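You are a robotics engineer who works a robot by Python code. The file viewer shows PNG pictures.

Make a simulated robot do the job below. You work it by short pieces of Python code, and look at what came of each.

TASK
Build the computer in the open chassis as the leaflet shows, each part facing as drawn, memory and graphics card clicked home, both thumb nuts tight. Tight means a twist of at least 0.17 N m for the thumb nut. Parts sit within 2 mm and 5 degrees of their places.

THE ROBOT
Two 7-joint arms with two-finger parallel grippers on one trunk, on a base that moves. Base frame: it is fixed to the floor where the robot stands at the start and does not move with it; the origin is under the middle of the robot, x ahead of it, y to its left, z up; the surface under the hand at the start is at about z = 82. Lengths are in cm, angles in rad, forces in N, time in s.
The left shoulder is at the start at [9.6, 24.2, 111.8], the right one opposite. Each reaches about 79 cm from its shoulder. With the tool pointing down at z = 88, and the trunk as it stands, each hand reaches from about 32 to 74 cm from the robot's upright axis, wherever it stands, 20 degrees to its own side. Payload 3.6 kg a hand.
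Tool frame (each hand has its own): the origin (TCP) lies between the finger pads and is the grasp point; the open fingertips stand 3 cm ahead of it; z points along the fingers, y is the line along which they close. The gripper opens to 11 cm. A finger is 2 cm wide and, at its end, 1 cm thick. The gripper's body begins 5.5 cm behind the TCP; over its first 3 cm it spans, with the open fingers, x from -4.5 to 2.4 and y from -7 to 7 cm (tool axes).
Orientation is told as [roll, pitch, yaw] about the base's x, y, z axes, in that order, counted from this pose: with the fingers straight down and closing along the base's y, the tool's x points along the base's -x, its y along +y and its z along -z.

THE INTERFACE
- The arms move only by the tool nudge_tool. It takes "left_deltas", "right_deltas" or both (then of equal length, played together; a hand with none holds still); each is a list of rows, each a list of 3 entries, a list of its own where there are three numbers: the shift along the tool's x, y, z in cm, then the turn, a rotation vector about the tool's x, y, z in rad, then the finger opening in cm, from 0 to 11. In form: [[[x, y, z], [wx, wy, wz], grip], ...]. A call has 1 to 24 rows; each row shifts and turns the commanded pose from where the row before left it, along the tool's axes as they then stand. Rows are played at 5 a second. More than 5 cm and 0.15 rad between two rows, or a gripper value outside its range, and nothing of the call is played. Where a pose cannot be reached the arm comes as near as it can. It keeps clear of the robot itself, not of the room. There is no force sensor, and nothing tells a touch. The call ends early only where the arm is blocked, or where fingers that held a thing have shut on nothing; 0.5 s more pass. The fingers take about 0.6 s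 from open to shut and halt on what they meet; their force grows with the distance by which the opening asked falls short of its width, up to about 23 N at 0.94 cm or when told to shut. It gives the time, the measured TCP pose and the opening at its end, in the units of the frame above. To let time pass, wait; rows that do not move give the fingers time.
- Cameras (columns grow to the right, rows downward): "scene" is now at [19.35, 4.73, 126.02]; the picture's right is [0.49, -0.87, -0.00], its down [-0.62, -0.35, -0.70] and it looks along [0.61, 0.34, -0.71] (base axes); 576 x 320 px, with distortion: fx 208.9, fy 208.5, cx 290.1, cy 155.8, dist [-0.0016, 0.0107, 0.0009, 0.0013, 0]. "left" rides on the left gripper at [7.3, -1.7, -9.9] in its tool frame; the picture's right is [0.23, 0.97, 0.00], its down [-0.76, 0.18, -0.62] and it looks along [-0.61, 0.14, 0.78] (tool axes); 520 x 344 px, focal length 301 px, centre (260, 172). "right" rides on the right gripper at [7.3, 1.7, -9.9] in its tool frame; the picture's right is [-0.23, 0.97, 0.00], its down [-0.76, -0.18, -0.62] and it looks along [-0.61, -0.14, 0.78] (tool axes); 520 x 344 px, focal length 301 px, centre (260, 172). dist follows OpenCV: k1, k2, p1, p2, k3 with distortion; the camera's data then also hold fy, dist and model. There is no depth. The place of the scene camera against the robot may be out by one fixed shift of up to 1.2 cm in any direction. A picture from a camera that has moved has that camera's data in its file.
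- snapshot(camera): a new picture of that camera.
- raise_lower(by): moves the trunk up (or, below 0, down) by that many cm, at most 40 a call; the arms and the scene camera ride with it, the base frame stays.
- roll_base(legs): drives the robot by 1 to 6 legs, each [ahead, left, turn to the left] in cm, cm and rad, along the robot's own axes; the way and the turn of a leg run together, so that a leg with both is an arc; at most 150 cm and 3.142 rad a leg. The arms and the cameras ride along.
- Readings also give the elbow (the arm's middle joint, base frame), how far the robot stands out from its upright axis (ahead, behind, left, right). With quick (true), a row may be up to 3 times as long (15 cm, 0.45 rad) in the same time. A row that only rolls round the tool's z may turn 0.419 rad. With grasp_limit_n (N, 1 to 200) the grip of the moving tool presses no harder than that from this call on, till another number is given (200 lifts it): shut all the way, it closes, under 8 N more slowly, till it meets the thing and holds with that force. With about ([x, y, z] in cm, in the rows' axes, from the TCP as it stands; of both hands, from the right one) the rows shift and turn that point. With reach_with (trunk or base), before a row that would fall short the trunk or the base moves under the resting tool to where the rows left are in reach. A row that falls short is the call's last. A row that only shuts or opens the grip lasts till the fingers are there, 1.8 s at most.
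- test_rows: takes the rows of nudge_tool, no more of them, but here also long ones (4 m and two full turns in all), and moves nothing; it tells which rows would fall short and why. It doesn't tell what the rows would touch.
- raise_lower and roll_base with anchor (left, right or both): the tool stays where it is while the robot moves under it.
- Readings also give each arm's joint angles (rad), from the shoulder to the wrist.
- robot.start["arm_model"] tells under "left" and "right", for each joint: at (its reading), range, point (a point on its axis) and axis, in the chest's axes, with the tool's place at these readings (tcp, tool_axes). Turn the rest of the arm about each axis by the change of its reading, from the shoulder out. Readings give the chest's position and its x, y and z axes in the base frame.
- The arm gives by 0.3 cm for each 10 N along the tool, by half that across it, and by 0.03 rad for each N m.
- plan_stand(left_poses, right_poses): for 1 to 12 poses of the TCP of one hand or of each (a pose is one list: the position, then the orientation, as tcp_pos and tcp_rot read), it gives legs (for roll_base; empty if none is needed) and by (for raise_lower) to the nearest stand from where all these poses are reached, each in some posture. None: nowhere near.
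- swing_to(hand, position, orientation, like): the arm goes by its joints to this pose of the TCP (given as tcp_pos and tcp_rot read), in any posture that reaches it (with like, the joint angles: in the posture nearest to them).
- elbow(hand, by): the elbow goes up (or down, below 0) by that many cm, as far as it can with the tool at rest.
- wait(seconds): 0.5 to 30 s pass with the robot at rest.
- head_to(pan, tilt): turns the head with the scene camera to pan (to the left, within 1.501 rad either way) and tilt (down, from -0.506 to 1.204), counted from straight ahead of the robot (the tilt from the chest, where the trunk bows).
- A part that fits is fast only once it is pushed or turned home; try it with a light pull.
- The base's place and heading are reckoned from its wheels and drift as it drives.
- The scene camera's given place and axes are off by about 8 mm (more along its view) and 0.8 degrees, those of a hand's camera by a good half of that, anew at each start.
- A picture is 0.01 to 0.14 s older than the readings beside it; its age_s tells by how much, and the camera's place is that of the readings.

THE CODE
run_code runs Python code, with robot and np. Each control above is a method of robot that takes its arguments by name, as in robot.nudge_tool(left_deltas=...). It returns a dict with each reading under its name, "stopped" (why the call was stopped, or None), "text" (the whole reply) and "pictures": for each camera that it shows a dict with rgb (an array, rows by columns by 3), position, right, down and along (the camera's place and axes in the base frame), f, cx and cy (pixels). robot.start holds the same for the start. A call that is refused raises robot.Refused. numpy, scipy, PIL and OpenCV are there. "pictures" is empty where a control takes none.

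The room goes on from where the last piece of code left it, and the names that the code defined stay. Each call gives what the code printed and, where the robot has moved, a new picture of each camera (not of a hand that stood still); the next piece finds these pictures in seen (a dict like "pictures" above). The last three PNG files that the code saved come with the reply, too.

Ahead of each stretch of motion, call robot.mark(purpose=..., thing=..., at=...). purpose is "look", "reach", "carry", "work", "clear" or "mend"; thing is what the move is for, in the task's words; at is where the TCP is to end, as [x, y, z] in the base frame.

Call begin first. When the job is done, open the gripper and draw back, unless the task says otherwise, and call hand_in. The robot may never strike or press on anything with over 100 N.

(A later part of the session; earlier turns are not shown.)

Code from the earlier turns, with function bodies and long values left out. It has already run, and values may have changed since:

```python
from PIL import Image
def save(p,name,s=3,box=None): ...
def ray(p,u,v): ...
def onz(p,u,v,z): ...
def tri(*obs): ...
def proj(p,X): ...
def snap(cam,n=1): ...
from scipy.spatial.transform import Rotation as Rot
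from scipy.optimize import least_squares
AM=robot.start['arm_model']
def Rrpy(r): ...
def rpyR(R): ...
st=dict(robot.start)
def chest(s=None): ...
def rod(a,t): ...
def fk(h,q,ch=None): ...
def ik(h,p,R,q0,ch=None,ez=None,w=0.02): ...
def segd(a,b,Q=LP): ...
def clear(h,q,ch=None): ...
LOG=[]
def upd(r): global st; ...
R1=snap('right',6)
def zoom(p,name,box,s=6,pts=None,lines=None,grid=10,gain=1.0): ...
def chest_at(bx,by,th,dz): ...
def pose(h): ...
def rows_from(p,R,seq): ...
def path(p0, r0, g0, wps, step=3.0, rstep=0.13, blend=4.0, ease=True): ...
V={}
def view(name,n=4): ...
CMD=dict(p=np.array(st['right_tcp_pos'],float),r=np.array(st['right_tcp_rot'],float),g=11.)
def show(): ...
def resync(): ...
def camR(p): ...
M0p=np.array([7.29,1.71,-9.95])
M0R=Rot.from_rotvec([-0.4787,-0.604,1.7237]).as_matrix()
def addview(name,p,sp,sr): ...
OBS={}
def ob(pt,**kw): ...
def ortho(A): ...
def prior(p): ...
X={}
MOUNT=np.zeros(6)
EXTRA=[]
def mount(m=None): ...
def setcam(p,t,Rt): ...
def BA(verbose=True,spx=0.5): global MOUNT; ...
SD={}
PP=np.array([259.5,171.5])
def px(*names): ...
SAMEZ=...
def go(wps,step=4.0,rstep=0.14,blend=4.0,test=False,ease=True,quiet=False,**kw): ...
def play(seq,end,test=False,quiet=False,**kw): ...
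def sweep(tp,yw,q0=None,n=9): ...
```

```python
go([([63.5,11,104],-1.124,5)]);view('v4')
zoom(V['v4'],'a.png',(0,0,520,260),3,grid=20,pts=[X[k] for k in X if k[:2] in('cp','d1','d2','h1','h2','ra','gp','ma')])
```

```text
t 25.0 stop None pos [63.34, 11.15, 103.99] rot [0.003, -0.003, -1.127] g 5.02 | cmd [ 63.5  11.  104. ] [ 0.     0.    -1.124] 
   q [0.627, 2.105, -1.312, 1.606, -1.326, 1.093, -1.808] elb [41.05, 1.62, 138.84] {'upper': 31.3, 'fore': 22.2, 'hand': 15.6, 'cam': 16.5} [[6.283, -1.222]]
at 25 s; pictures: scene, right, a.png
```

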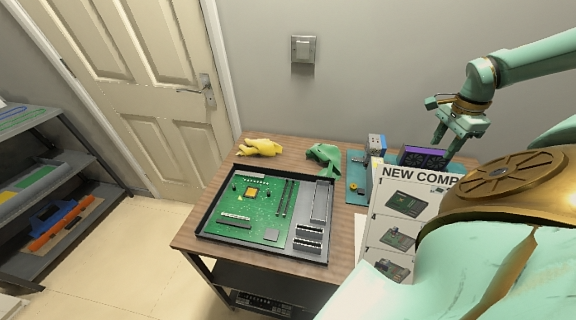

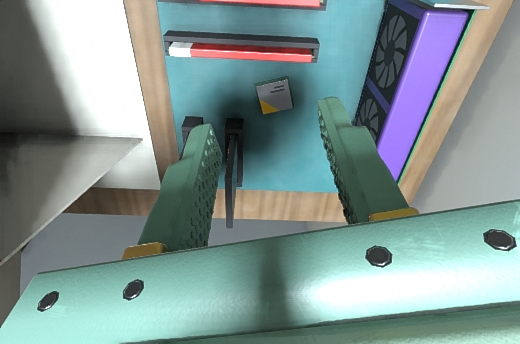

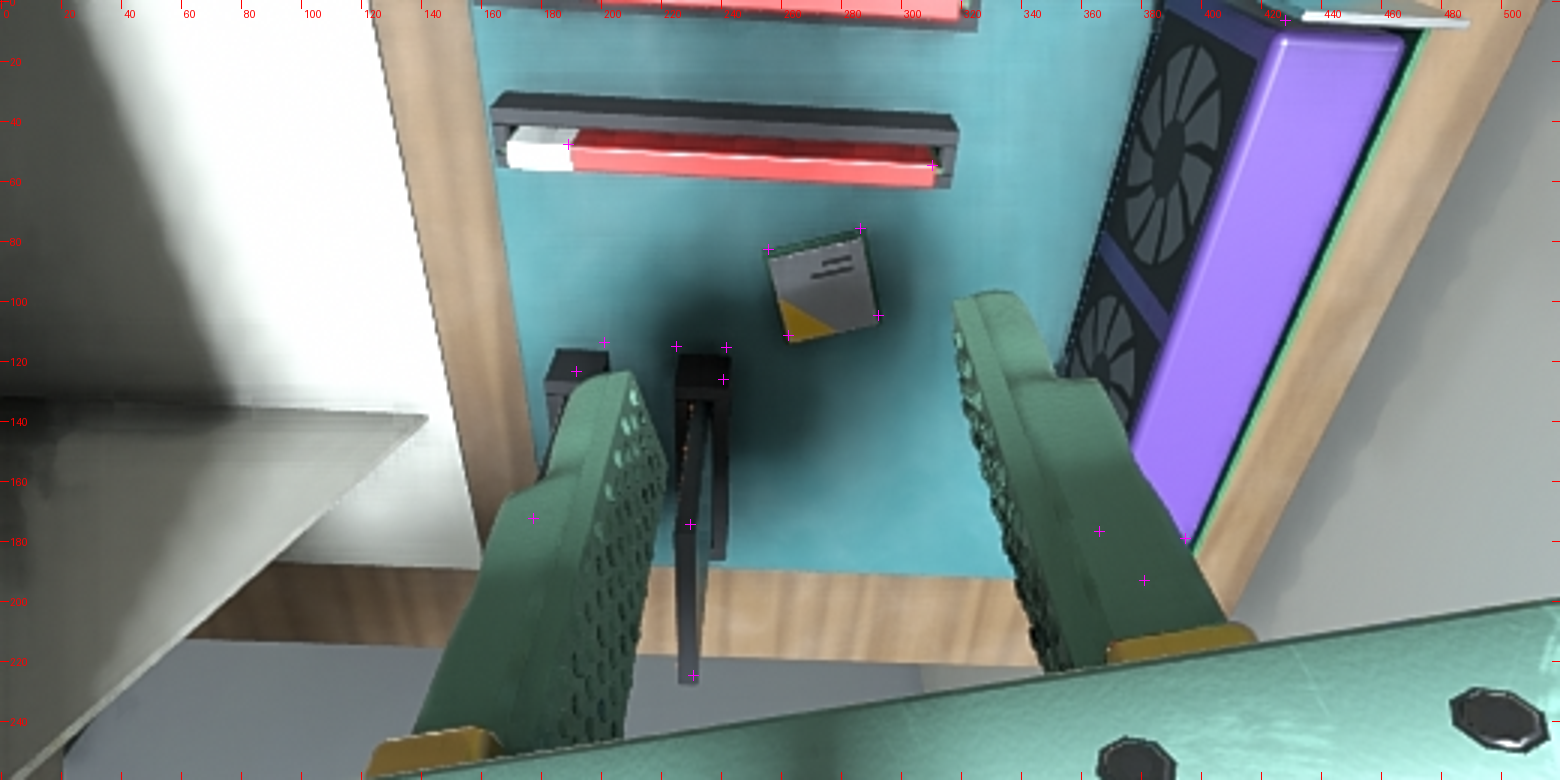

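```python
def sheet(items,name,cols=2):
    ims=[]
    for it in items:
        p,box,s=it[:3];kw=it[3] if len(it)>3 else {}
        zoom(V[p] if isinstance(p,str) else p,'/tmp/t.png',box,s,**kw);ims.append(Image.open('/tmp/t.png').copy())
    w=max(i.width for i in ims);h=max(i.height for i in ims)
    im=Image.new('RGB',(w*cols,h*(-(-len(ims)//cols))))
    for k,i in enumerate(ims):im.paste(i,(w*(k%cols),h*(k//cols)))
    im.save(name)
zoom(V['v4'],'a.png',(155,22,330,135),8)
sheet([('v4',(210,160,260,235),7),('v4',(415,0,495,40),7),('v4',(370,160,420,200),7),('v4',(215,108,255,145),7,dict(gain=2))],'b.png')
sheet([('v1',(125,130,185,185),8,dict(gain=1.8)),('v1',(372,75,432,130),8,dict(gain=1.8)),('v3',(160,120,220,175),8,dict(gain=1.8)),('v4',(180,117,240,172),8),('v4',(305,90,365,145),8),('v3',(325,85,385,140),8,dict(gain=1.8))],'c.png',3)
```

```text
at 25 s; pictures: b.png, t.png, c.png
```

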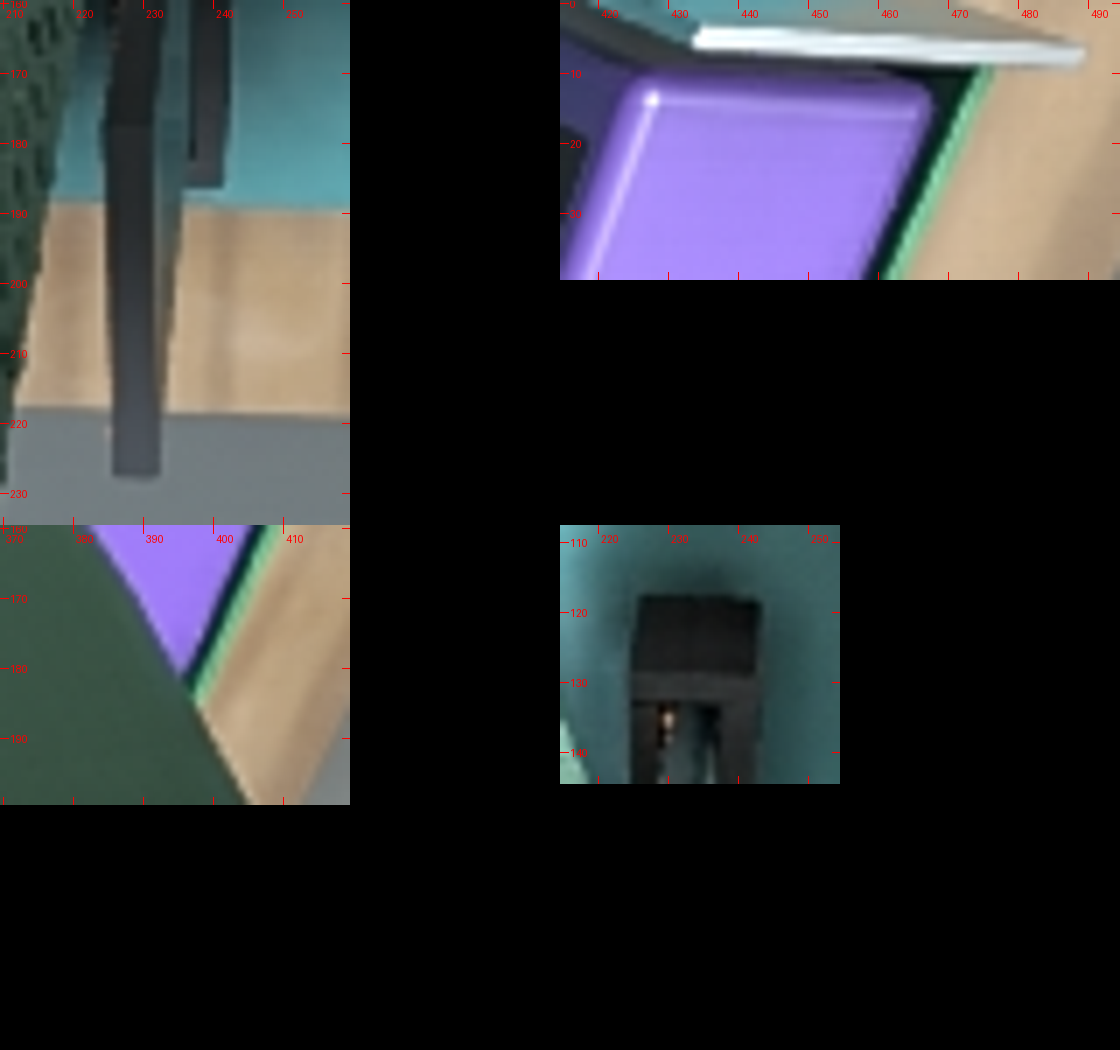

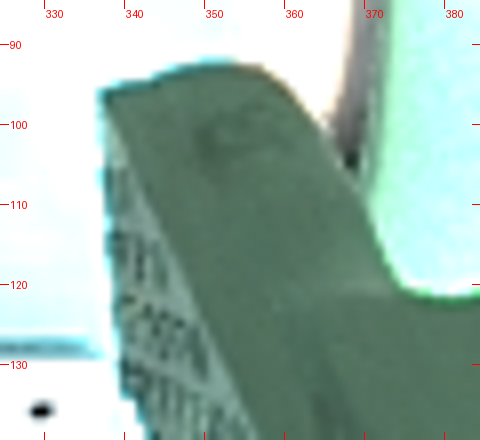

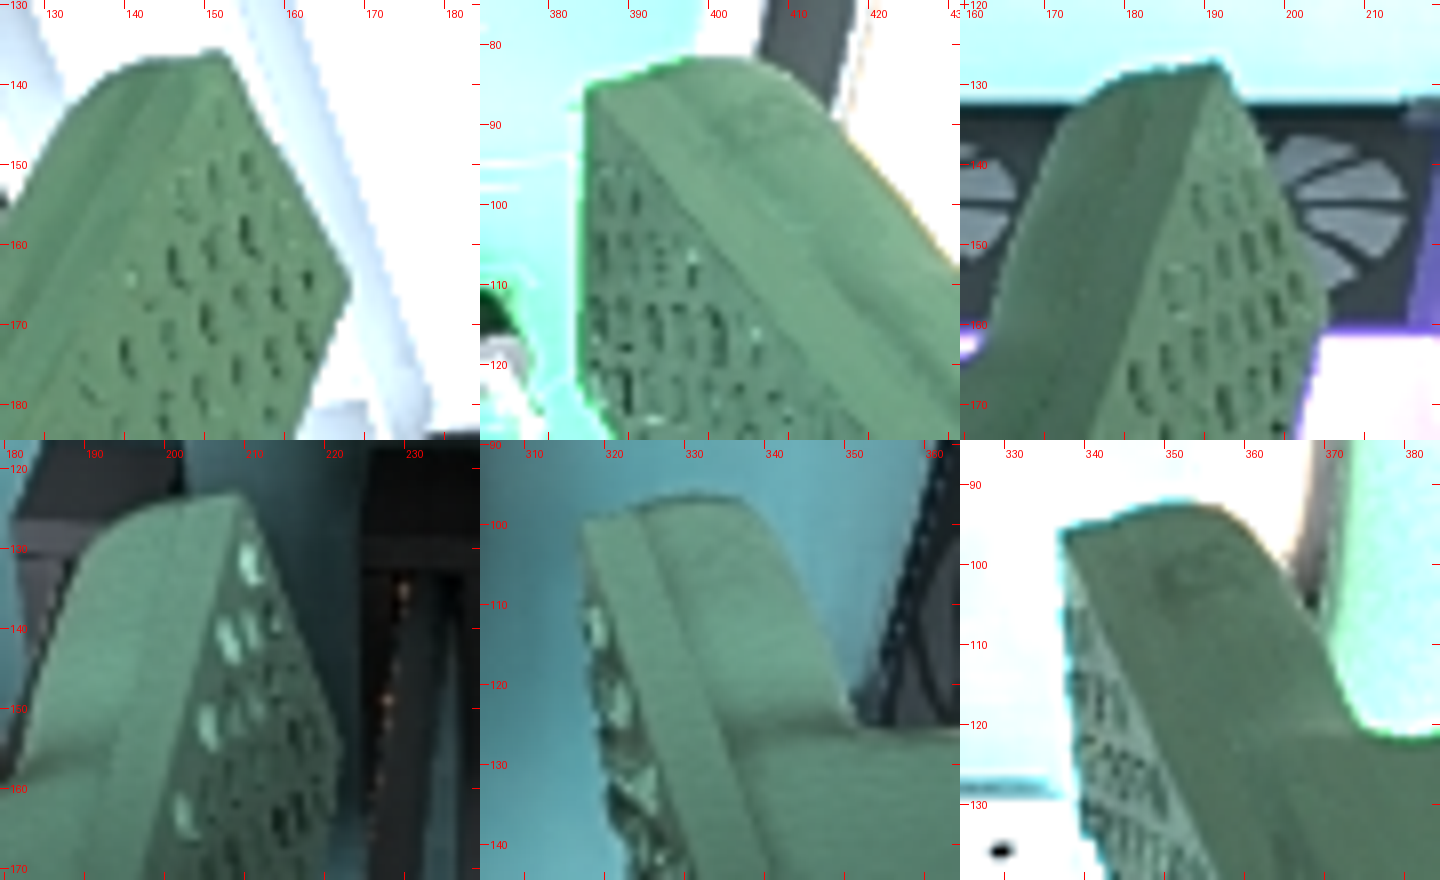

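View /workdir/runs/start0/a.png

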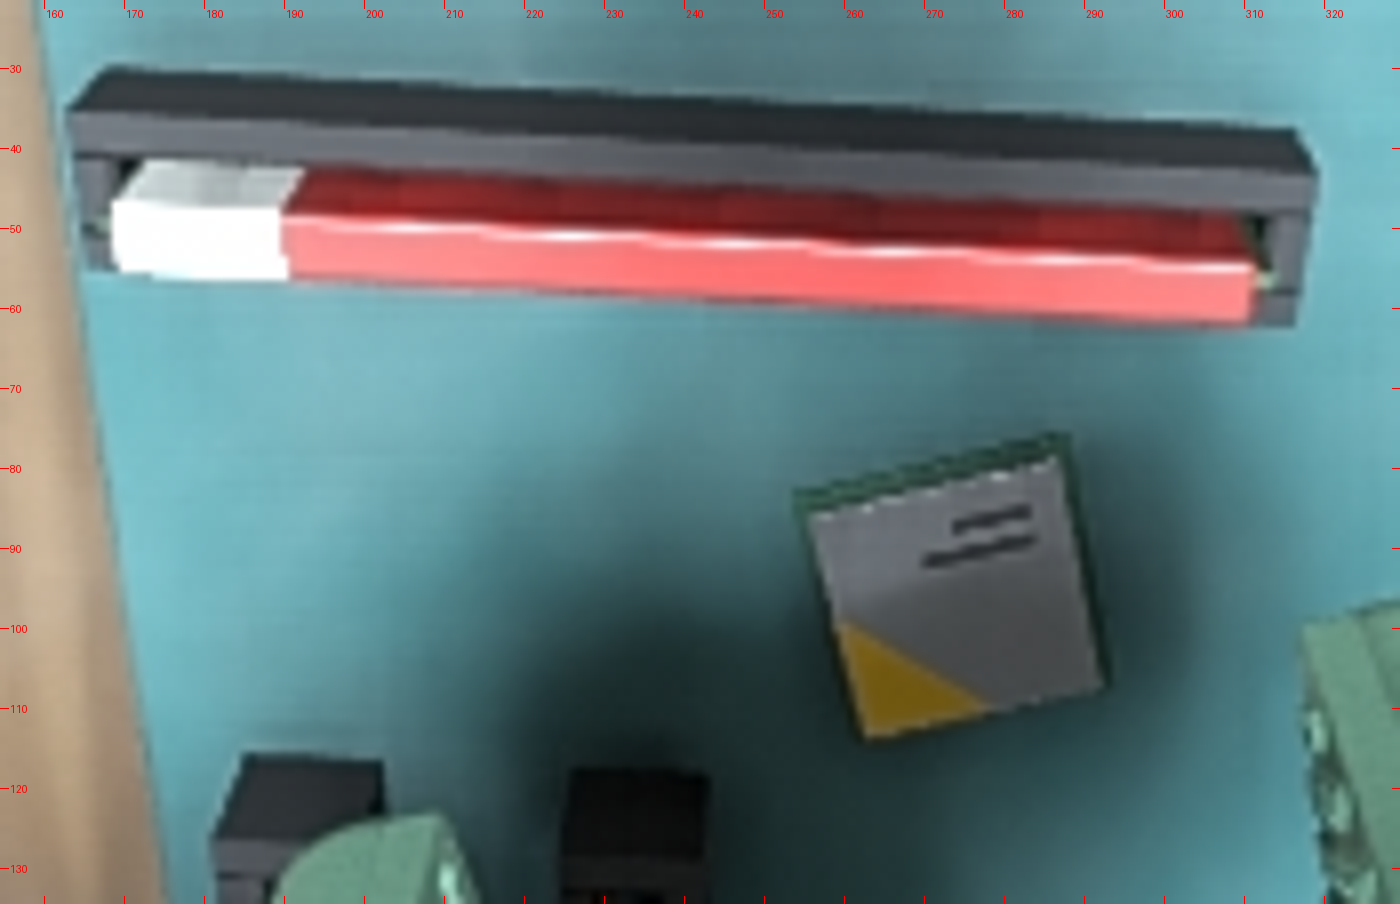

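```python
import io
def sheet(items,name,cols=2):
    ims=[]
    for it in items:
        p,box,s=it[:3];kw=it[3] if len(it)>3 else {}
        zoom(V[p] if isinstance(p,str) else p,'t.bmp',box,s,**kw);ims.append(Image.open('t.bmp').copy())
    w=max(i.width for i in ims);h=max(i.height for i in ims)
    im=Image.new('RGB',(w*cols,h*(-(-len(ims)//cols))))
    for k,i in enumerate(ims):im.paste(i,(w*(k%cols),h*(k//cols)))
    im.save(name)
_view=view
def view(name,n=4):
    p=_view(name,n);p['cx'],p['cy']=PP;p['cmd']=(CMD['p'].copy(),CMD['r'].copy());setcam(p,*prior(p));return p
V['v4']['cx'],V['v4']['cy']=PP
for k,uv in dict(cpu_g=(262.6,114),cpu_1=(255.6,85.7),cpu_2=(286.7,78.7),cpu_3=(292.3,107),ram1_w=(190.2,52.3),ram1_f=(311,58),h2_a=(226,117.4),h2_b=(243.3,118.2),h2_c=(242.3,129.2),h1_b=(202.3,116.3),d2_bl=(231.7,177),d2_br=(232.3,227.7),gpu_fl=(427,13)).items(): ob(k,v4=uv)
ob('rh1_a',v2=(100.8,6.5),v4=(168.2,29.7));ob('rh1_b',v2=(134.3,108.5),v3=(194.2,98.5),v4=(316.8,37.7));ob('rh1_c',v2=(130.3,115),v3=(192,104.5),v4=(319.5,43.2));ob('rh1_d',v2=(94.3,9),v4=(162.8,35))
SAMEZ[0]+=['rh1_a','rh1_b'];SAMEZ.append(['rh1_c','rh1_d'])
FO=[(11,1,-1,152.2,135.8),(11,-1,-1,168.5,165.3),(11,1,1,384.7,85.3),(11,-1,1,384,123),(6.79,1,-1,192,127),(6.79,-1,-1,205.7,158),(6.79,1,1,337.2,95.5),(6.79,-1,1,339.8,133),(5.02,1,-1,209.5,123),(5.02,-1,-1,222.5,155),(5.02,1,1,317,99.7),(5.02,-1,1,320.5,137)]
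FO=np.array(FO)
def fres(m,w=1.0,zt=3.0,dg=0):
    mp,mR=mount(m);Q=np.stack([FO[:,1]*w,FO[:,2]*(FO[:,0]+dg)/2,np.full(len(FO),zt)],1);q=(Q-mp)@mR
    return (301.4*q[:,:2]/q[:,2:]+PP-FO[:,3:])
s=least_squares(lambda x:np.r_[fres(x[:6],x[6],3,x[7]).ravel()/0.5,x[:3]/.35,x[3:6]/.007,(x[6]-1)/.05,x[7]/.05],np.r_[np.zeros(6),1,0]);print('fingers only',s.x[:3],s.x[3:6]*1000,s.x[6:],np.sqrt(np.mean(s.fun[:24]**2))/2)
BA();px('cpu','d2','mat','ram1')
print(fres(MOUNT).T)
```

```text
fingers only [ 0.091 -0.28   0.31 ] [ 1.416 -0.469  3.07 ] [0.973 0.059] 0.46901225009309355
rms 0.24 mount [ 0.164 -0.285 -0.032] [ 0.528 -3.11   5.475] sd [0.117 0.092 0.35 ] [2.151 2.974 2.429]
bad [('cpu_g', 'R1', [0.5, -1.4])]
R1 [0.388 0.238 0.031] [ 0.482  0.279 12.11 ]
v1 [-0.008 -0.006  0.004] [-0.29   0.089 -0.463]
v2 [ 0.037 -0.009  0.011] [-0.988 -1.918 -0.007]
v3 [-0.028  0.011 -0.007] [ 0.928  1.19  -0.535]
v4 [-0.003  0.003 -0.018] [ 0.166 -0.182  0.571]
cpu_g [65.32  2.47 83.25] [0.09 0.09 0.4 ]
cpu_1 [63.89  5.59 83.26] [0.08 0.09 0.4 ]
cpu_2 [66.91  7.   83.25] [0.09 0.09 0.4 ]
cpu_3 [68.4   3.98 83.25] [0.1  0.09 0.4 ]
matBR [84.46 -6.58 82.84] [0.19 0.14 0.4 ]
matBL [77.54 36.83 82.84] [0.17 0.16 0.4 ]
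d2_bl [62.69  0.4  92.71] [0.08 0.09 0.38]
d2_br [63.8  -6.45 92.71] [0.09 0.11 0.38]
ram1_f [68.02 10.46 86.39] [0.09 0.08 0.39]
ram1_w [57.3   8.78 86.39] [0.07 0.07 0.39]
[[ 2.649  2.811 -2.733 -2.628  2.485  2.54  -2.797 -2.112  2.147  1.693 -1.966 -0.647]
 [-3.996 -2.46  -2.985 -2.142 -3.833 -2.541 -2.821 -3.412 -3.572 -2.729 -2.8   -3.847]]
at 25 s; pictures: none, as the robot has not moved
```

```python
EXTRA[:]=[lambda m,P_:fres(m,0.975,3.0,0.055).ravel()/0.7]
BA(False);px('cpu','d2','mat')
def sq(ks):
    Q=np.array([X[k] for k in ks]);c=Q.mean(0);z=(Q[:,0]-c[0])+1j*(Q[:,1]-c[1]);a=(np.angle(np.sum(z**4))-np.pi)/4
    return c,a%(np.pi/2),np.abs(z).mean()*2**.5
c,a,s=sq(['cpu_g','cpu_1','cpu_2','cpu_3']);print(c,a,s)
yw=a-np.pi/2;R=Rrpy([0,0,yw]);print('drive corner in tool',R.T@(X['d2_bl']-[c[0],c[1],X['matBR'][2]+3]))
go([([c[0],c[1],95],yw,4.8),([c[0],c[1],89.5],yw,4.8)],step=3);view('v5')
sheet([('v5',(215,70,325,170),9,dict(gain=1.5,pts=[X[k] for k in X if k[:2] in('cp','h2')]))],'a.png',1)
```

```text
rms 0.24 mount [ 0.109 -0.269  0.32 ] [ 1.18  -1.985  4.904] sd [0.035 0.035 0.034] [1.879 2.169 1.824]
bad [('cpu_g', 'R1', [0.5, -1.4])]
cpu_g [65.34  2.48 82.92] [0.08 0.09 0.18]
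cpu_1 [63.9   5.59 82.92] [0.07 0.08 0.18]
cpu_2 [66.92  7.01 82.92] [0.08 0.07 0.18]
cpu_3 [68.41  3.99 82.92] [0.09 0.08 0.18]
matBR [84.46 -6.56 82.51] [0.15 0.13 0.18]
matBL [77.51 36.82 82.51] [0.16 0.12 0.18]
d2_bl [62.71  0.41 92.37] [0.07 0.09 0.13]
d2_br [63.83 -6.43 92.37] [0.08 0.11 0.13]
[66.143  4.767 82.921] 0.44601834633185833 3.385313792618147
drive corner in tool [-2.451 -4.974 -6.864]
t 27.0 stop None pos [66.11, 4.69, 89.73] rot [-0.003, 0.002, -1.127] g 5.02 | cmd [66.143  4.767 89.5  ] [ 0.     0.    -1.125] 
   q [0.759, 1.752, -1.773, 1.164, -0.988, 0.843, -2.11] elb [45.28, 4.1, 129.01] {'upper': 22.0, 'fore': 14.2, 'hand': 17.5, 'cam': 18.5} [[5.236, -0.873]]
at 27 s; pictures: scene, right, a.png
```

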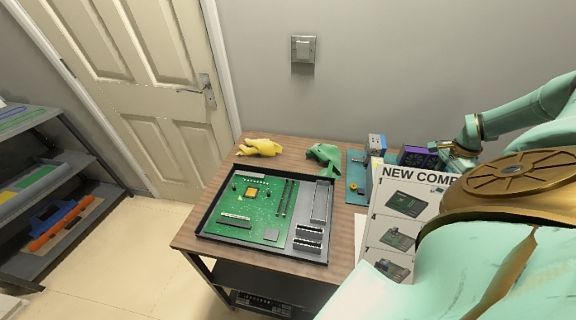

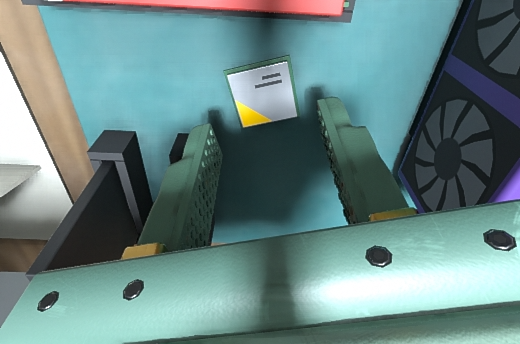

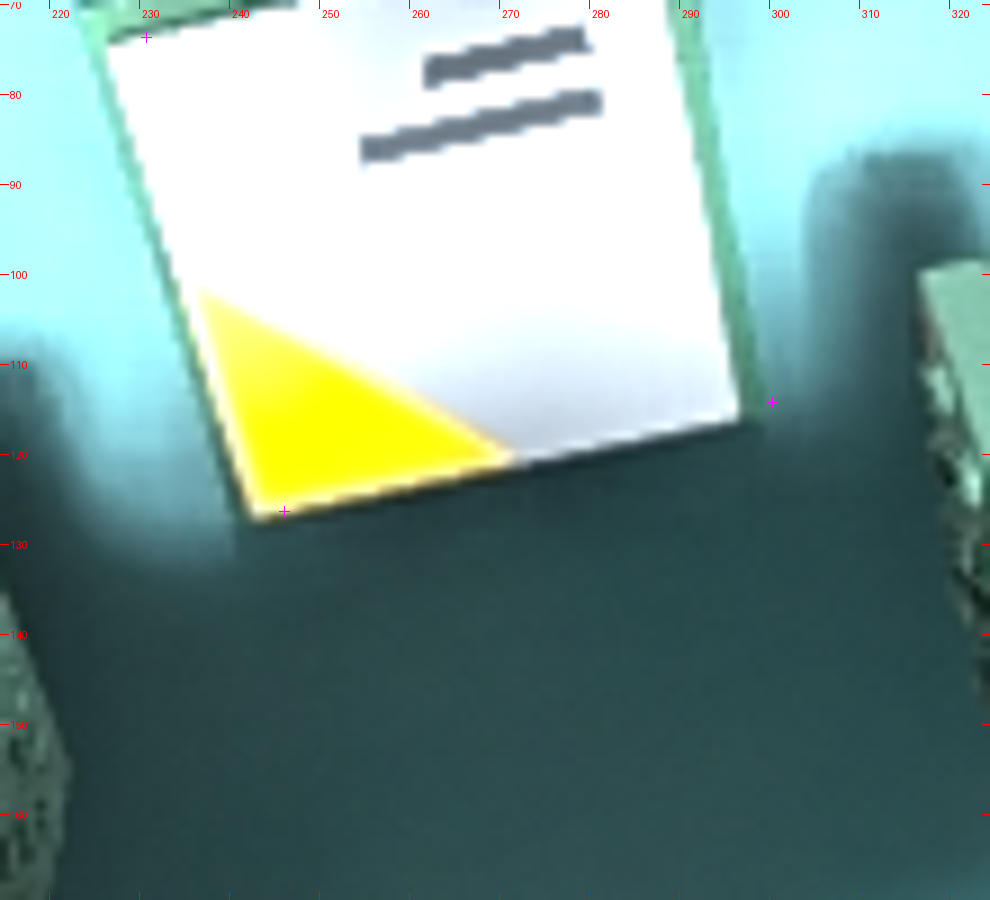

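```python
p=V['v5'];print(p['T'],rpyR(p['RT']),p['tcp'],p['rot'],fk('right',p['q'])[0],st['chest position'],st['robot x, y, heading'])
for n in('v1','v2','v3','v4'):print(n,prior(V[n])[0],rpyR(prior(V[n])[1]),V[n]['tcp'],V[n]['rot'])
sheet([('v5',(215,45,315,135),10,dict(pts=[X[k] for k in X if k[:2] in('cp','h2')]))],'a.png',1)
sheet([('v5',(80,120,200,180),7,dict(gain=1.6,pts=[X[k] for k in X if k[:2] in('h1','h2')])),('v5',(300,0,370,40),7,dict(gain=1.3,pts=[X[k] for k in X if k[:2] in('rh','ra')]))],'b.png',2)
```

```text
[66.079  4.713 89.737] [-0.002  0.002 -1.128] [66.11  4.69 89.73] [-0.003  0.002 -1.127] [66.233  4.705 89.586] [-3.95, 29.03, 127.12] [-5.51, 26.35, 1.108]
v1 [ 30.848  54.958 108.114] [ 0.001 -0.002  0.299] [ 30.91  54.97 108.11] [ 0.002 -0.002  0.296]
v2 [ 51.972  29.797 116.096] [0.    0.003 0.352] [ 51.96  29.77 116.14] [-0.001  0.002  0.354]
v3 [ 54.79   19.617 114.681] [-0.007 -0.012  0.39 ] [ 54.78  19.64 114.62] [-0.007 -0.011  0.389]
v4 [ 63.445  11.069 104.132] [ 0.002 -0.001 -1.13 ] [ 63.34  11.15 103.99] [ 0.003 -0.003 -1.127]
at 27 s; pictures: a.png, b.png
```

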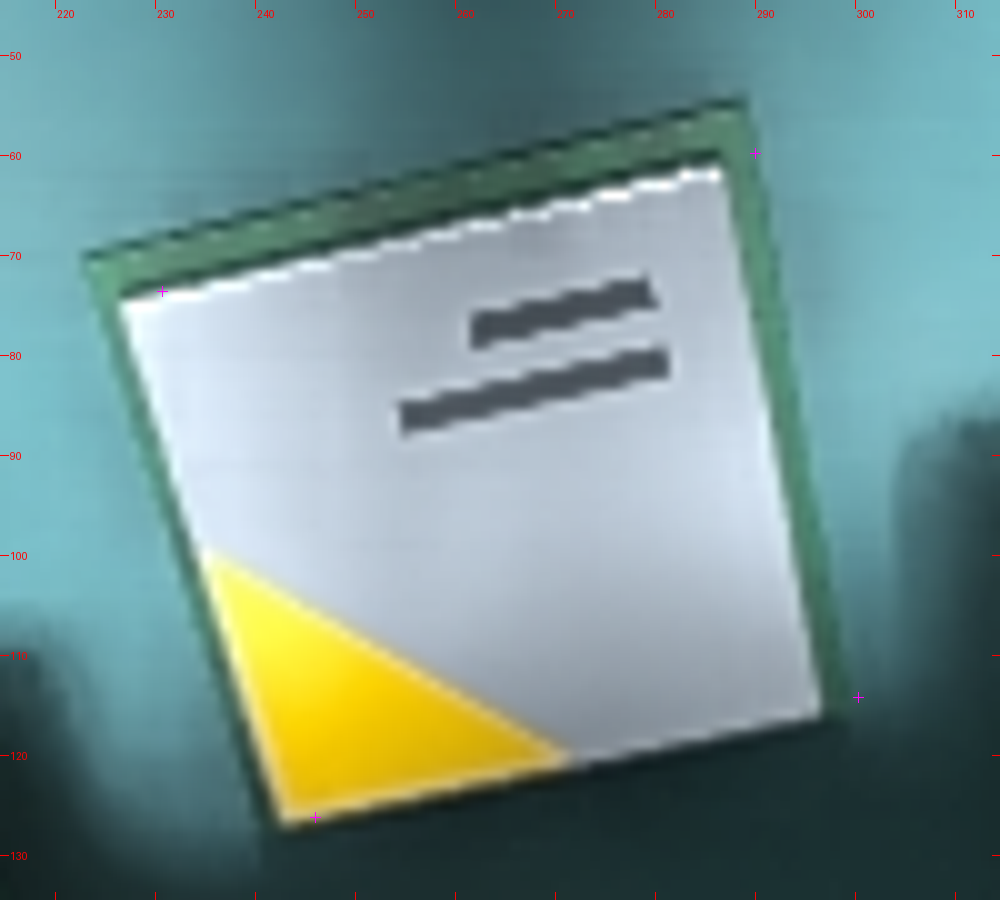

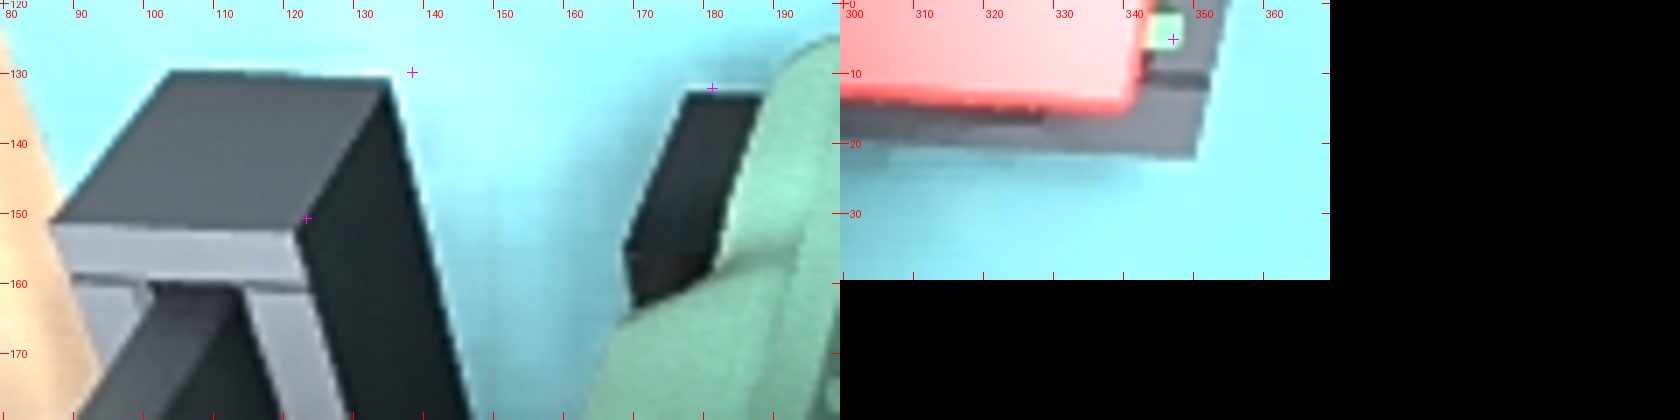

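```python
for k,uv in dict(cpu_g=(242.7,127.4),cpu_1=(226.4,74.7),cpu_2=(286.5,60.8),cpu_3=(296.8,116.3),h1_b=(135,131),h1_c=(121.4,152.5),h2_a=(177.5,132.5),ram1_f=(343.3,6.3)).items(): ob(k,v5=uv)
for n,p in V.items():
    if n!='R1':p['sig']=(0.08,0.002)
def view(name,n=4):
    p=_view(name,n);p['cx'],p['cy']=PP;p['sig']=(0.08,0.002);p['cmd']=(CMD['p'].copy(),CMD['r'].copy());setcam(p,*prior(p));return p
BA();px('cpu','d2','mat','h1')
c,a,s=sq(['cpu_g','cpu_1','cpu_2','cpu_3']);print(c,a-np.pi/2,s)
p=V['v5'];print(p['T'],rpyR(p['RT']),'cpu in tool',p['RT'].T@(c-p['T']),'drive',p['RT'].T@(X['d2_bl']-p['T']))
```

```text
rms 0.24 mount [ 0.105 -0.245  0.323] [ 2.474 -1.876  5.771] sd [0.036 0.036 0.036] [1.957 2.395 1.975]
bad [('cpu_g', 'R1', [0.6, -1.4])]
R1 [0.423 0.377 0.03 ] [ 0.657  0.154 11.623]
v1 [-0.024 -0.029  0.021] [-0.737  0.02  -0.715]
v2 [ 0.057 -0.034 -0.007] [-0.851 -1.148 -0.669]
v3 [-0.054  0.015 -0.017] [ 1.237  1.369 -1.097]
v4 [-0.062 -0.006 -0.007] [-0.418  0.166  0.253]
v5 [ 0.076  0.046 -0.029] [-0.009 -0.334  0.401]
cpu_g [65.21  2.53 83.13] [0.07 0.09 0.14]
cpu_1 [63.77  5.62 83.13] [0.07 0.07 0.14]
cpu_2 [66.79  7.03 83.13] [0.07 0.07 0.14]
cpu_3 [68.26  4.   83.13] [0.08 0.08 0.14]
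matBR [84.27 -6.52 82.68] [0.14 0.13 0.14]
matBL [77.37 36.69 82.68] [0.15 0.12 0.14]
d2_bl [62.62  0.45 92.49] [0.07 0.09 0.12]
d2_br [63.72 -6.37 92.49] [0.08 0.11 0.12]
h1_b [58.52  0.57 82.68] [0.07 0.08 0.14]
h1_c [58.53  0.6  85.08] [0.07 0.09 0.13]
[66.007  4.797 83.128] -1.1282826427166466 3.3736649199647033
[66.155  4.76  89.708] [-0.001  0.002 -1.127] cpu in tool [ 0.084 -0.109  6.58 ] drive [-2.364 -5.048 -2.782]
at 27 s; pictures: none, as the robot has not moved
```

```python
def grip(g,**kw):
    r=upd(robot.nudge_tool(right_deltas=[[[0,0,0],[0,0,0],float(g)]],**kw));CMD['g']=g;show();return r
d=c-p['T'];tp=CMD['p']+[d[0],d[1]+0.02,-4.0]
go([(tp,-1.126,4.8)],step=1.5);view('v6')
p=V['v6'];print(p['T'])
sheet([('v6',(190,70,350,190),8,dict(gain=1.2,pts=[X[k] for k in X if k[:2] in('cp',)]))],'a.png',1)
```

```text
t 28.2 stop None pos [65.93, 4.5, 86.98] rot [-0.04, -0.036, -1.136] g 5.02 | cmd [65.996  4.824 85.5  ] [ 0.     0.    -1.126] 
   q [0.747, 1.651, -1.826, 1.063, -0.963, 0.843, -2.107] elb [46.62, 5.73, 126.19] {'upper': 19.8, 'fore': 12.9, 'hand': 17.7, 'cam': 19.8} [[5.061, -0.873]]
[65.893  4.538 86.962]
at 28 s; pictures: scene, right, left, a.png
```

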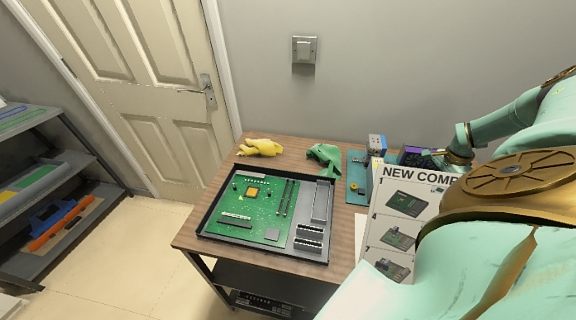

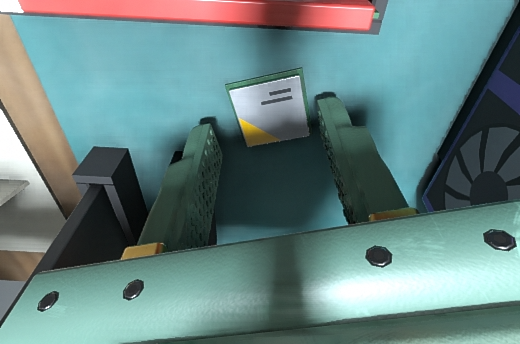

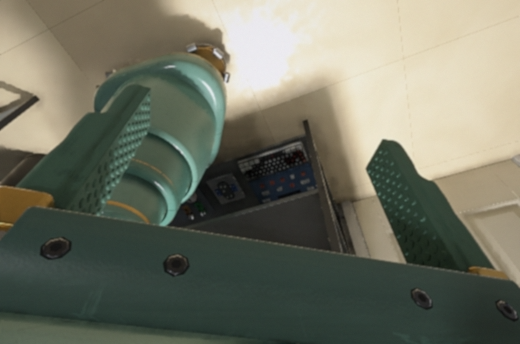

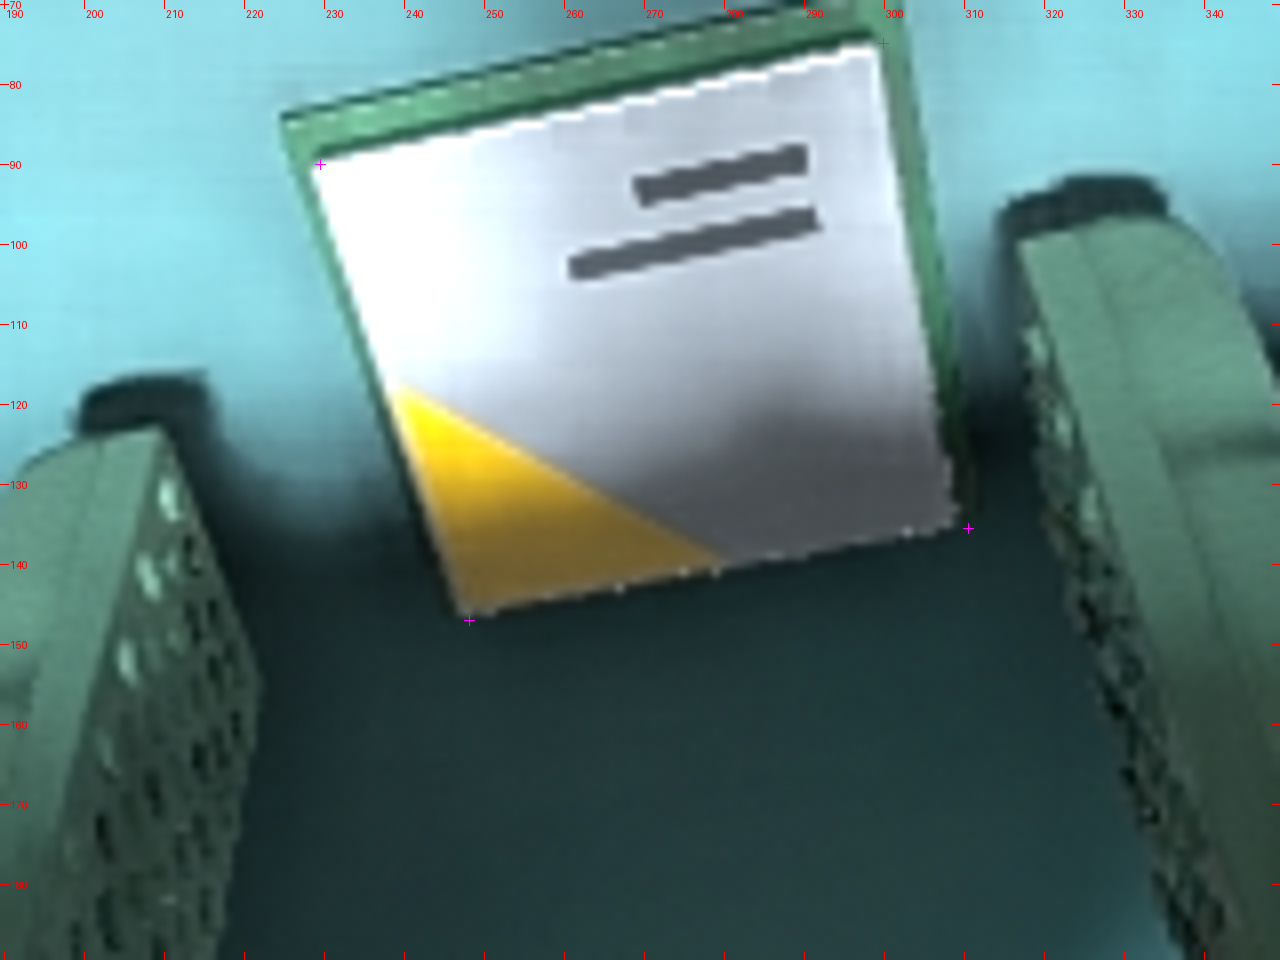

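```python
robot.mark(purpose='mend',thing='processor',at=[66.05,4.85,89.5])
go([([66.05,4.85,89.0],-1.126,5.0)],step=2)
print(st['chest position'],st['robot x, y, heading'])
go([([66.05,4.85,89.5],-2.698,5),([66.05,4.85,85.6],-2.698,5),([66,5,104],-2.698,5),([58,38,104],-3.7,5),([42.3,63,98],-4.61,5),([42.3,63,87],-4.61,5)],test=True,blend=1)
sweep([42.3,63,87],-4.61,q0=[1.68,0.24,-2.4,1.1,-1.2,0.9,2.8])
```

```text
t 29.1 stop None pos [65.94, 4.77, 89.27] rot [-0.003, 0.0, -1.127] g 5.02 | cmd [66.05  4.85 89.  ] [ 0.     0.    -1.126] 
   q [0.744, 1.74, -1.772, 1.162, -0.976, 0.827, -2.103] elb [45.58, 4.51, 128.76] {'upper': 21.8, 'fore': 13.8, 'hand': 17.2, 'cam': 18.4} [[5.236, -0.873]]
[-4.2, 28.98, 127.19] [-5.52, 26.35, 1.108]
36 every row is in reach
  75 [ 1.4   0.57 -1.86  1.15 -1.96  1.29  2.83] OK [ 43.  37. 119.] [15.3, 15.3, 34.7, 28.0]
  60 [ 1.54  0.52 -2.16  1.15 -1.67  1.11  2.87] OK [ 43.  39. 122.] [18.8, 18.9, 34.7, 28.0]
  45 [ 1.66  0.42 -2.44  1.15 -1.37  0.94  2.86] OK [ 41.  41. 125.] [21.9, 22.4, 34.7, 28.0]
  30 [ 1.74  0.31 -2.69  1.15 -1.02  0.8   2.78] -- [ 39.  43. 127.] [24.7, 25.5, 34.7, 28.0]
  15 [ 1.78  0.18 -2.92  1.15 -0.61  0.7   2.61] -- [ 37.  45. 128.] [26.9, 28.3, 34.7, 28.0]
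  0 [ 1.8   0.05 -3.15  1.15 -0.17  0.66  2.36] -- [ 34.  47. 129.] [28.7, 30.5, 34.7, 28.0]
  -15 [ 1.78 -0.09 -3.37  1.15  0.25  0.7   2.09] -- [ 30.  49. 128.] [30.0, 31.9, 34.7, 28.0]
  -30 [ 1.73 -0.22 -3.6   1.15  0.6   0.8   1.86] -- [ 27.  50. 127.] [30.9, 32.7, 34.7, 28.0]
  -45 [ 1.66 -0.33 -3.85  1.15  0.87  0.94  1.7 ] -- [ 24.  51. 125.] [31.4, 33.2, 34.7, 28.0]
at 29 s; pictures: scene, right, left
```

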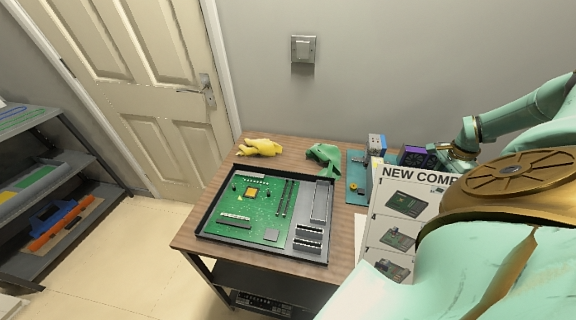

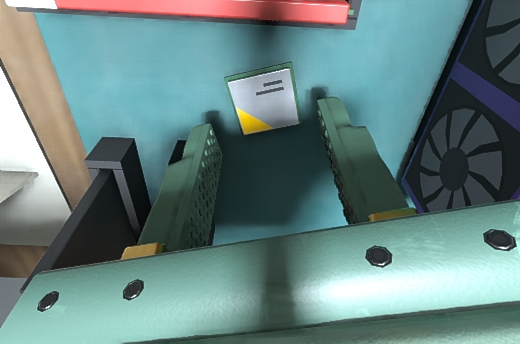

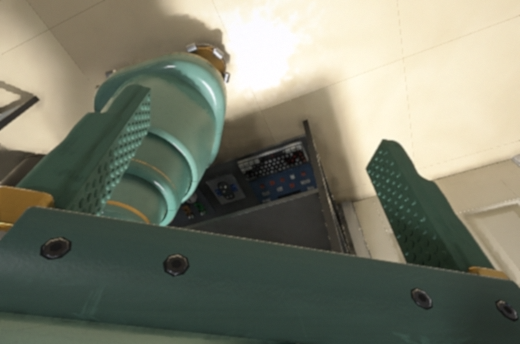

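```python
def twist(yw,g=None,rs=0.35,**kw):
    g=CMD['g'] if g is None else g
    n=int(np.ceil(abs(yw-CMD['r'][2])/rs-1e-9));r0=CMD['r'].copy();r1=np.array([r0[0],r0[1],yw])
    seq=[(CMD['p'],Rrpy(r0+(r1-r0)*(i+1)/n),g) for i in range(n)]
    return play(seq,(CMD['p'],r1,g),**kw)
def rows_from(p,R,seq):
    rows=[]
    for p2,R2,g in seq:
        rows.append([[round(float(x),5) for x in R.T@(p2-p)],[round(float(x),7) for x in Rot.from_matrix(R.T@R2).as_rotvec()],float(g)]);p,R=p2,R2
    return rows
view('v7')
twist(-2.698);p=view('v8');print(p['T'])
sheet([('v8',(200,45,380,215),6,dict(gain=1.3,pts=[X[k] for k in X if k[:2] in('cp','h1','h2','d1','d2')]))],'a.png',1)
```

```text
t 30.7 stop None pos [65.91, 4.78, 89.29] rot [-0.006, 0.002, -2.705] g 5.02 | cmd [66.05  4.85 89.  ] [ 0.     0.    -2.698] 
   q [0.604, 1.744, -1.674, 1.171, -0.897, 0.803, -0.559] elb [45.81, 4.79, 128.82] {'upper': 22.2, 'fore': 14.0, 'hand': 17.2, 'cam': 25.9} [[3.665, -2.443]]
[66.025  4.851 89.134]
at 31 s; pictures: scene, right, a.png
```

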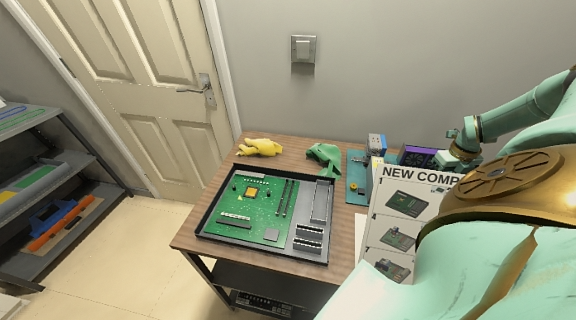

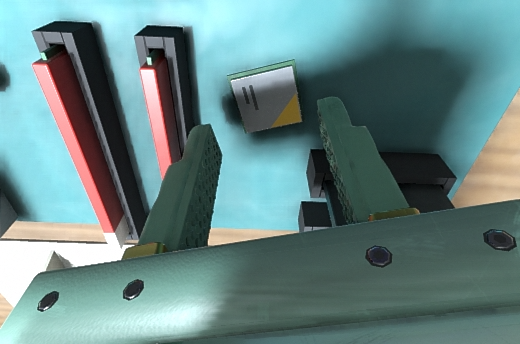

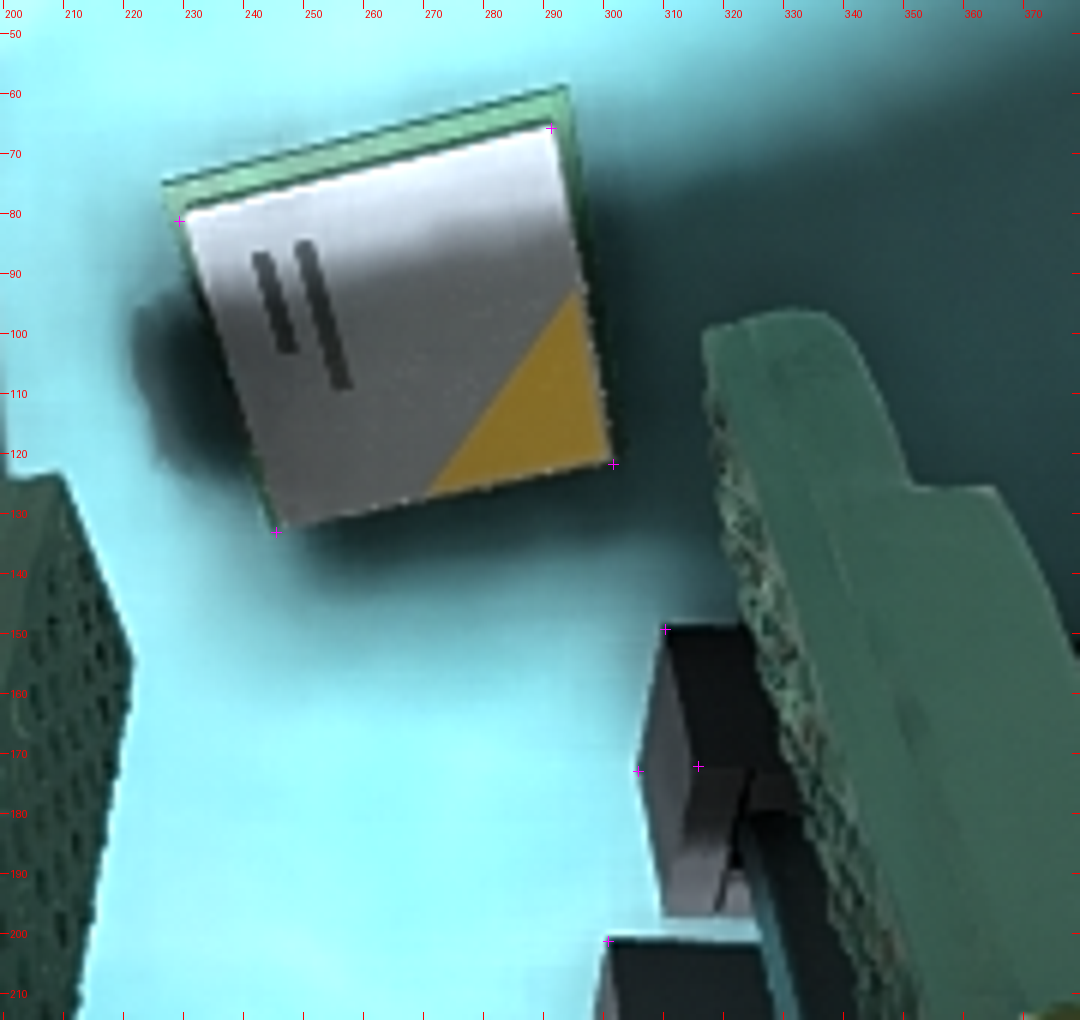

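```python
for k,uv in dict(cpu_g=(247.2,146.5),cpu_1=(228.2,89.7),cpu_2=(298.8,74.5),cpu_3=(309.3,135),h1_b=(128.5,148.3)).items(): ob(k,v6=uv)
for k,uv in dict(cpu_g=(301.5,121),cpu_1=(245.7,132.7),cpu_2=(230.2,80),cpu_3=(291.4,65.2),h1_b=(300.8,200.6),h2_a=(305.7,172.5),h2_b=(310,148.5),h2_c=(315,172)).items(): ob(k,v8=uv)
BA();px('cpu','d2','mat')
c,a,s=sq(['cpu_g','cpu_1','cpu_2','cpu_3']);p=V['v8'];print(c,a-np.pi,s,p['T'],'cpu in tool',p['RT'].T@(c-p['T']),'drive',p['RT'].T@(X['d2_bl']-p['T']))
def dev():
    t=np.array(st['right_tcp_pos'])-CMD['p'];r=Rot.from_matrix(Rrpy(st['right_tcp_rot'])@Rrpy(CMD['r']).T).as_rotvec();return t,r
d=c-p['T'];tp=CMD['p']+[d[0]+0.03,d[1]+0.015,0]
robot.mark(purpose='reach',thing='processor',at=[float(tp[0]),float(tp[1]),85.6])
go([([tp[0],tp[1],86.35],-2.698,5)],step=1.5)
t,r_=dev();print(t,r_)
if t[2]<0.42 and np.abs(r_[:2]).max()<0.011:
    go([([tp[0],tp[1],85.5],-2.698,5)],step=1.5);print(dev())
p=view('v9');print(p['T'])
sheet([('v9',(190,70,350,190),8,dict(gain=1.3,pts=[X[k] for k in X if k[:2] in('cp',)]))],'a.png',1)
```

```text
rms 0.24 mount [ 0.092 -0.253  0.312] [ 1.866 -0.793  5.697] sd [0.034 0.032 0.034] [1.707 2.192 1.87 ]
bad [('cpu_g', 'R1', [0.6, -1.5])]
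R1 [0.419 0.32  0.034] [ 0.634  0.101 11.712]
v1 [-0.026 -0.024  0.017] [-0.564  0.077 -0.744]
v2 [ 0.054 -0.03  -0.01 ] [-0.742 -1.173 -0.739]
v3 [-0.056  0.01  -0.023] [ 1.305  1.399 -1.162]
v4 [-0.077 -0.018 -0.024] [-0.587  0.379  0.337]
v5 [ 0.064  0.039 -0.07 ] [ 0.06  -0.452  0.695]
v6 [0.033 0.033 0.034] [ 0.141  0.016 -0.992]
v8 [-0.004 -0.018  0.029] [ 0.021 -0.087  0.651]
cpu_g [65.2   2.5  83.02] [0.05 0.06 0.09]
cpu_1 [63.75  5.6  83.03] [0.05 0.05 0.09]
cpu_2 [66.8   7.01 83.02] [0.05 0.05 0.09]
cpu_3 [68.26  3.97 83.02] [0.05 0.05 0.09]
matBR [84.27 -6.55 82.59] [0.11 0.11 0.09]
matBL [77.37 36.71 82.59] [0.13 0.1  0.09]
d2_bl [62.61  0.43 92.43] [0.06 0.07 0.1 ]
d2_br [63.71 -6.4  92.43] [0.07 0.09 0.1 ]
[66.     4.769 83.025] -2.7004966609961216 3.3858957901054256 [66.021  4.833 89.163] cpu in tool [-0.06   0.083  6.138] drive [-4.949  2.53  -3.292]
t 31.9 stop None pos [65.81, 4.78, 86.39] rot [-0.005, 0.001, -2.699] g 5.02 | cmd [66.059  4.801 86.35 ] [ 0.     0.    -2.698] 
   q [0.6, 1.667, -1.726, 1.103, -0.815, 0.763, -0.602] elb [45.93, 5.58, 127.17] {'upper': 20.0, 'fore': 12.7, 'hand': 17.2, 'cam': 26.8} [[3.665, -2.443]]
[-0.249 -0.021  0.04 ] [ 0.005  0.001 -0.001]
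t 32.6 stop None pos [65.75, 4.89, 85.82] rot [-0.002, 0.002, -2.702] g 4.95 | cmd [66.059  4.801 85.5  ] [ 0.     0.    -2.698] 
   q [0.597, 1.644, -1.735, 1.079, -0.794, 0.756, -0.613] elb [46.64, 5.76, 126.47] {'upper': 19.4, 'fore': 12.4, 'hand': 17.3, 'cam': 27.0} [[3.665, -2.443]]
(array([-0.309,  0.089,  0.32 ]), array([ 0.003, -0.001, -0.004]))
[66.024  4.92  85.675]
at 33 s; pictures: scene, right, a.png
```

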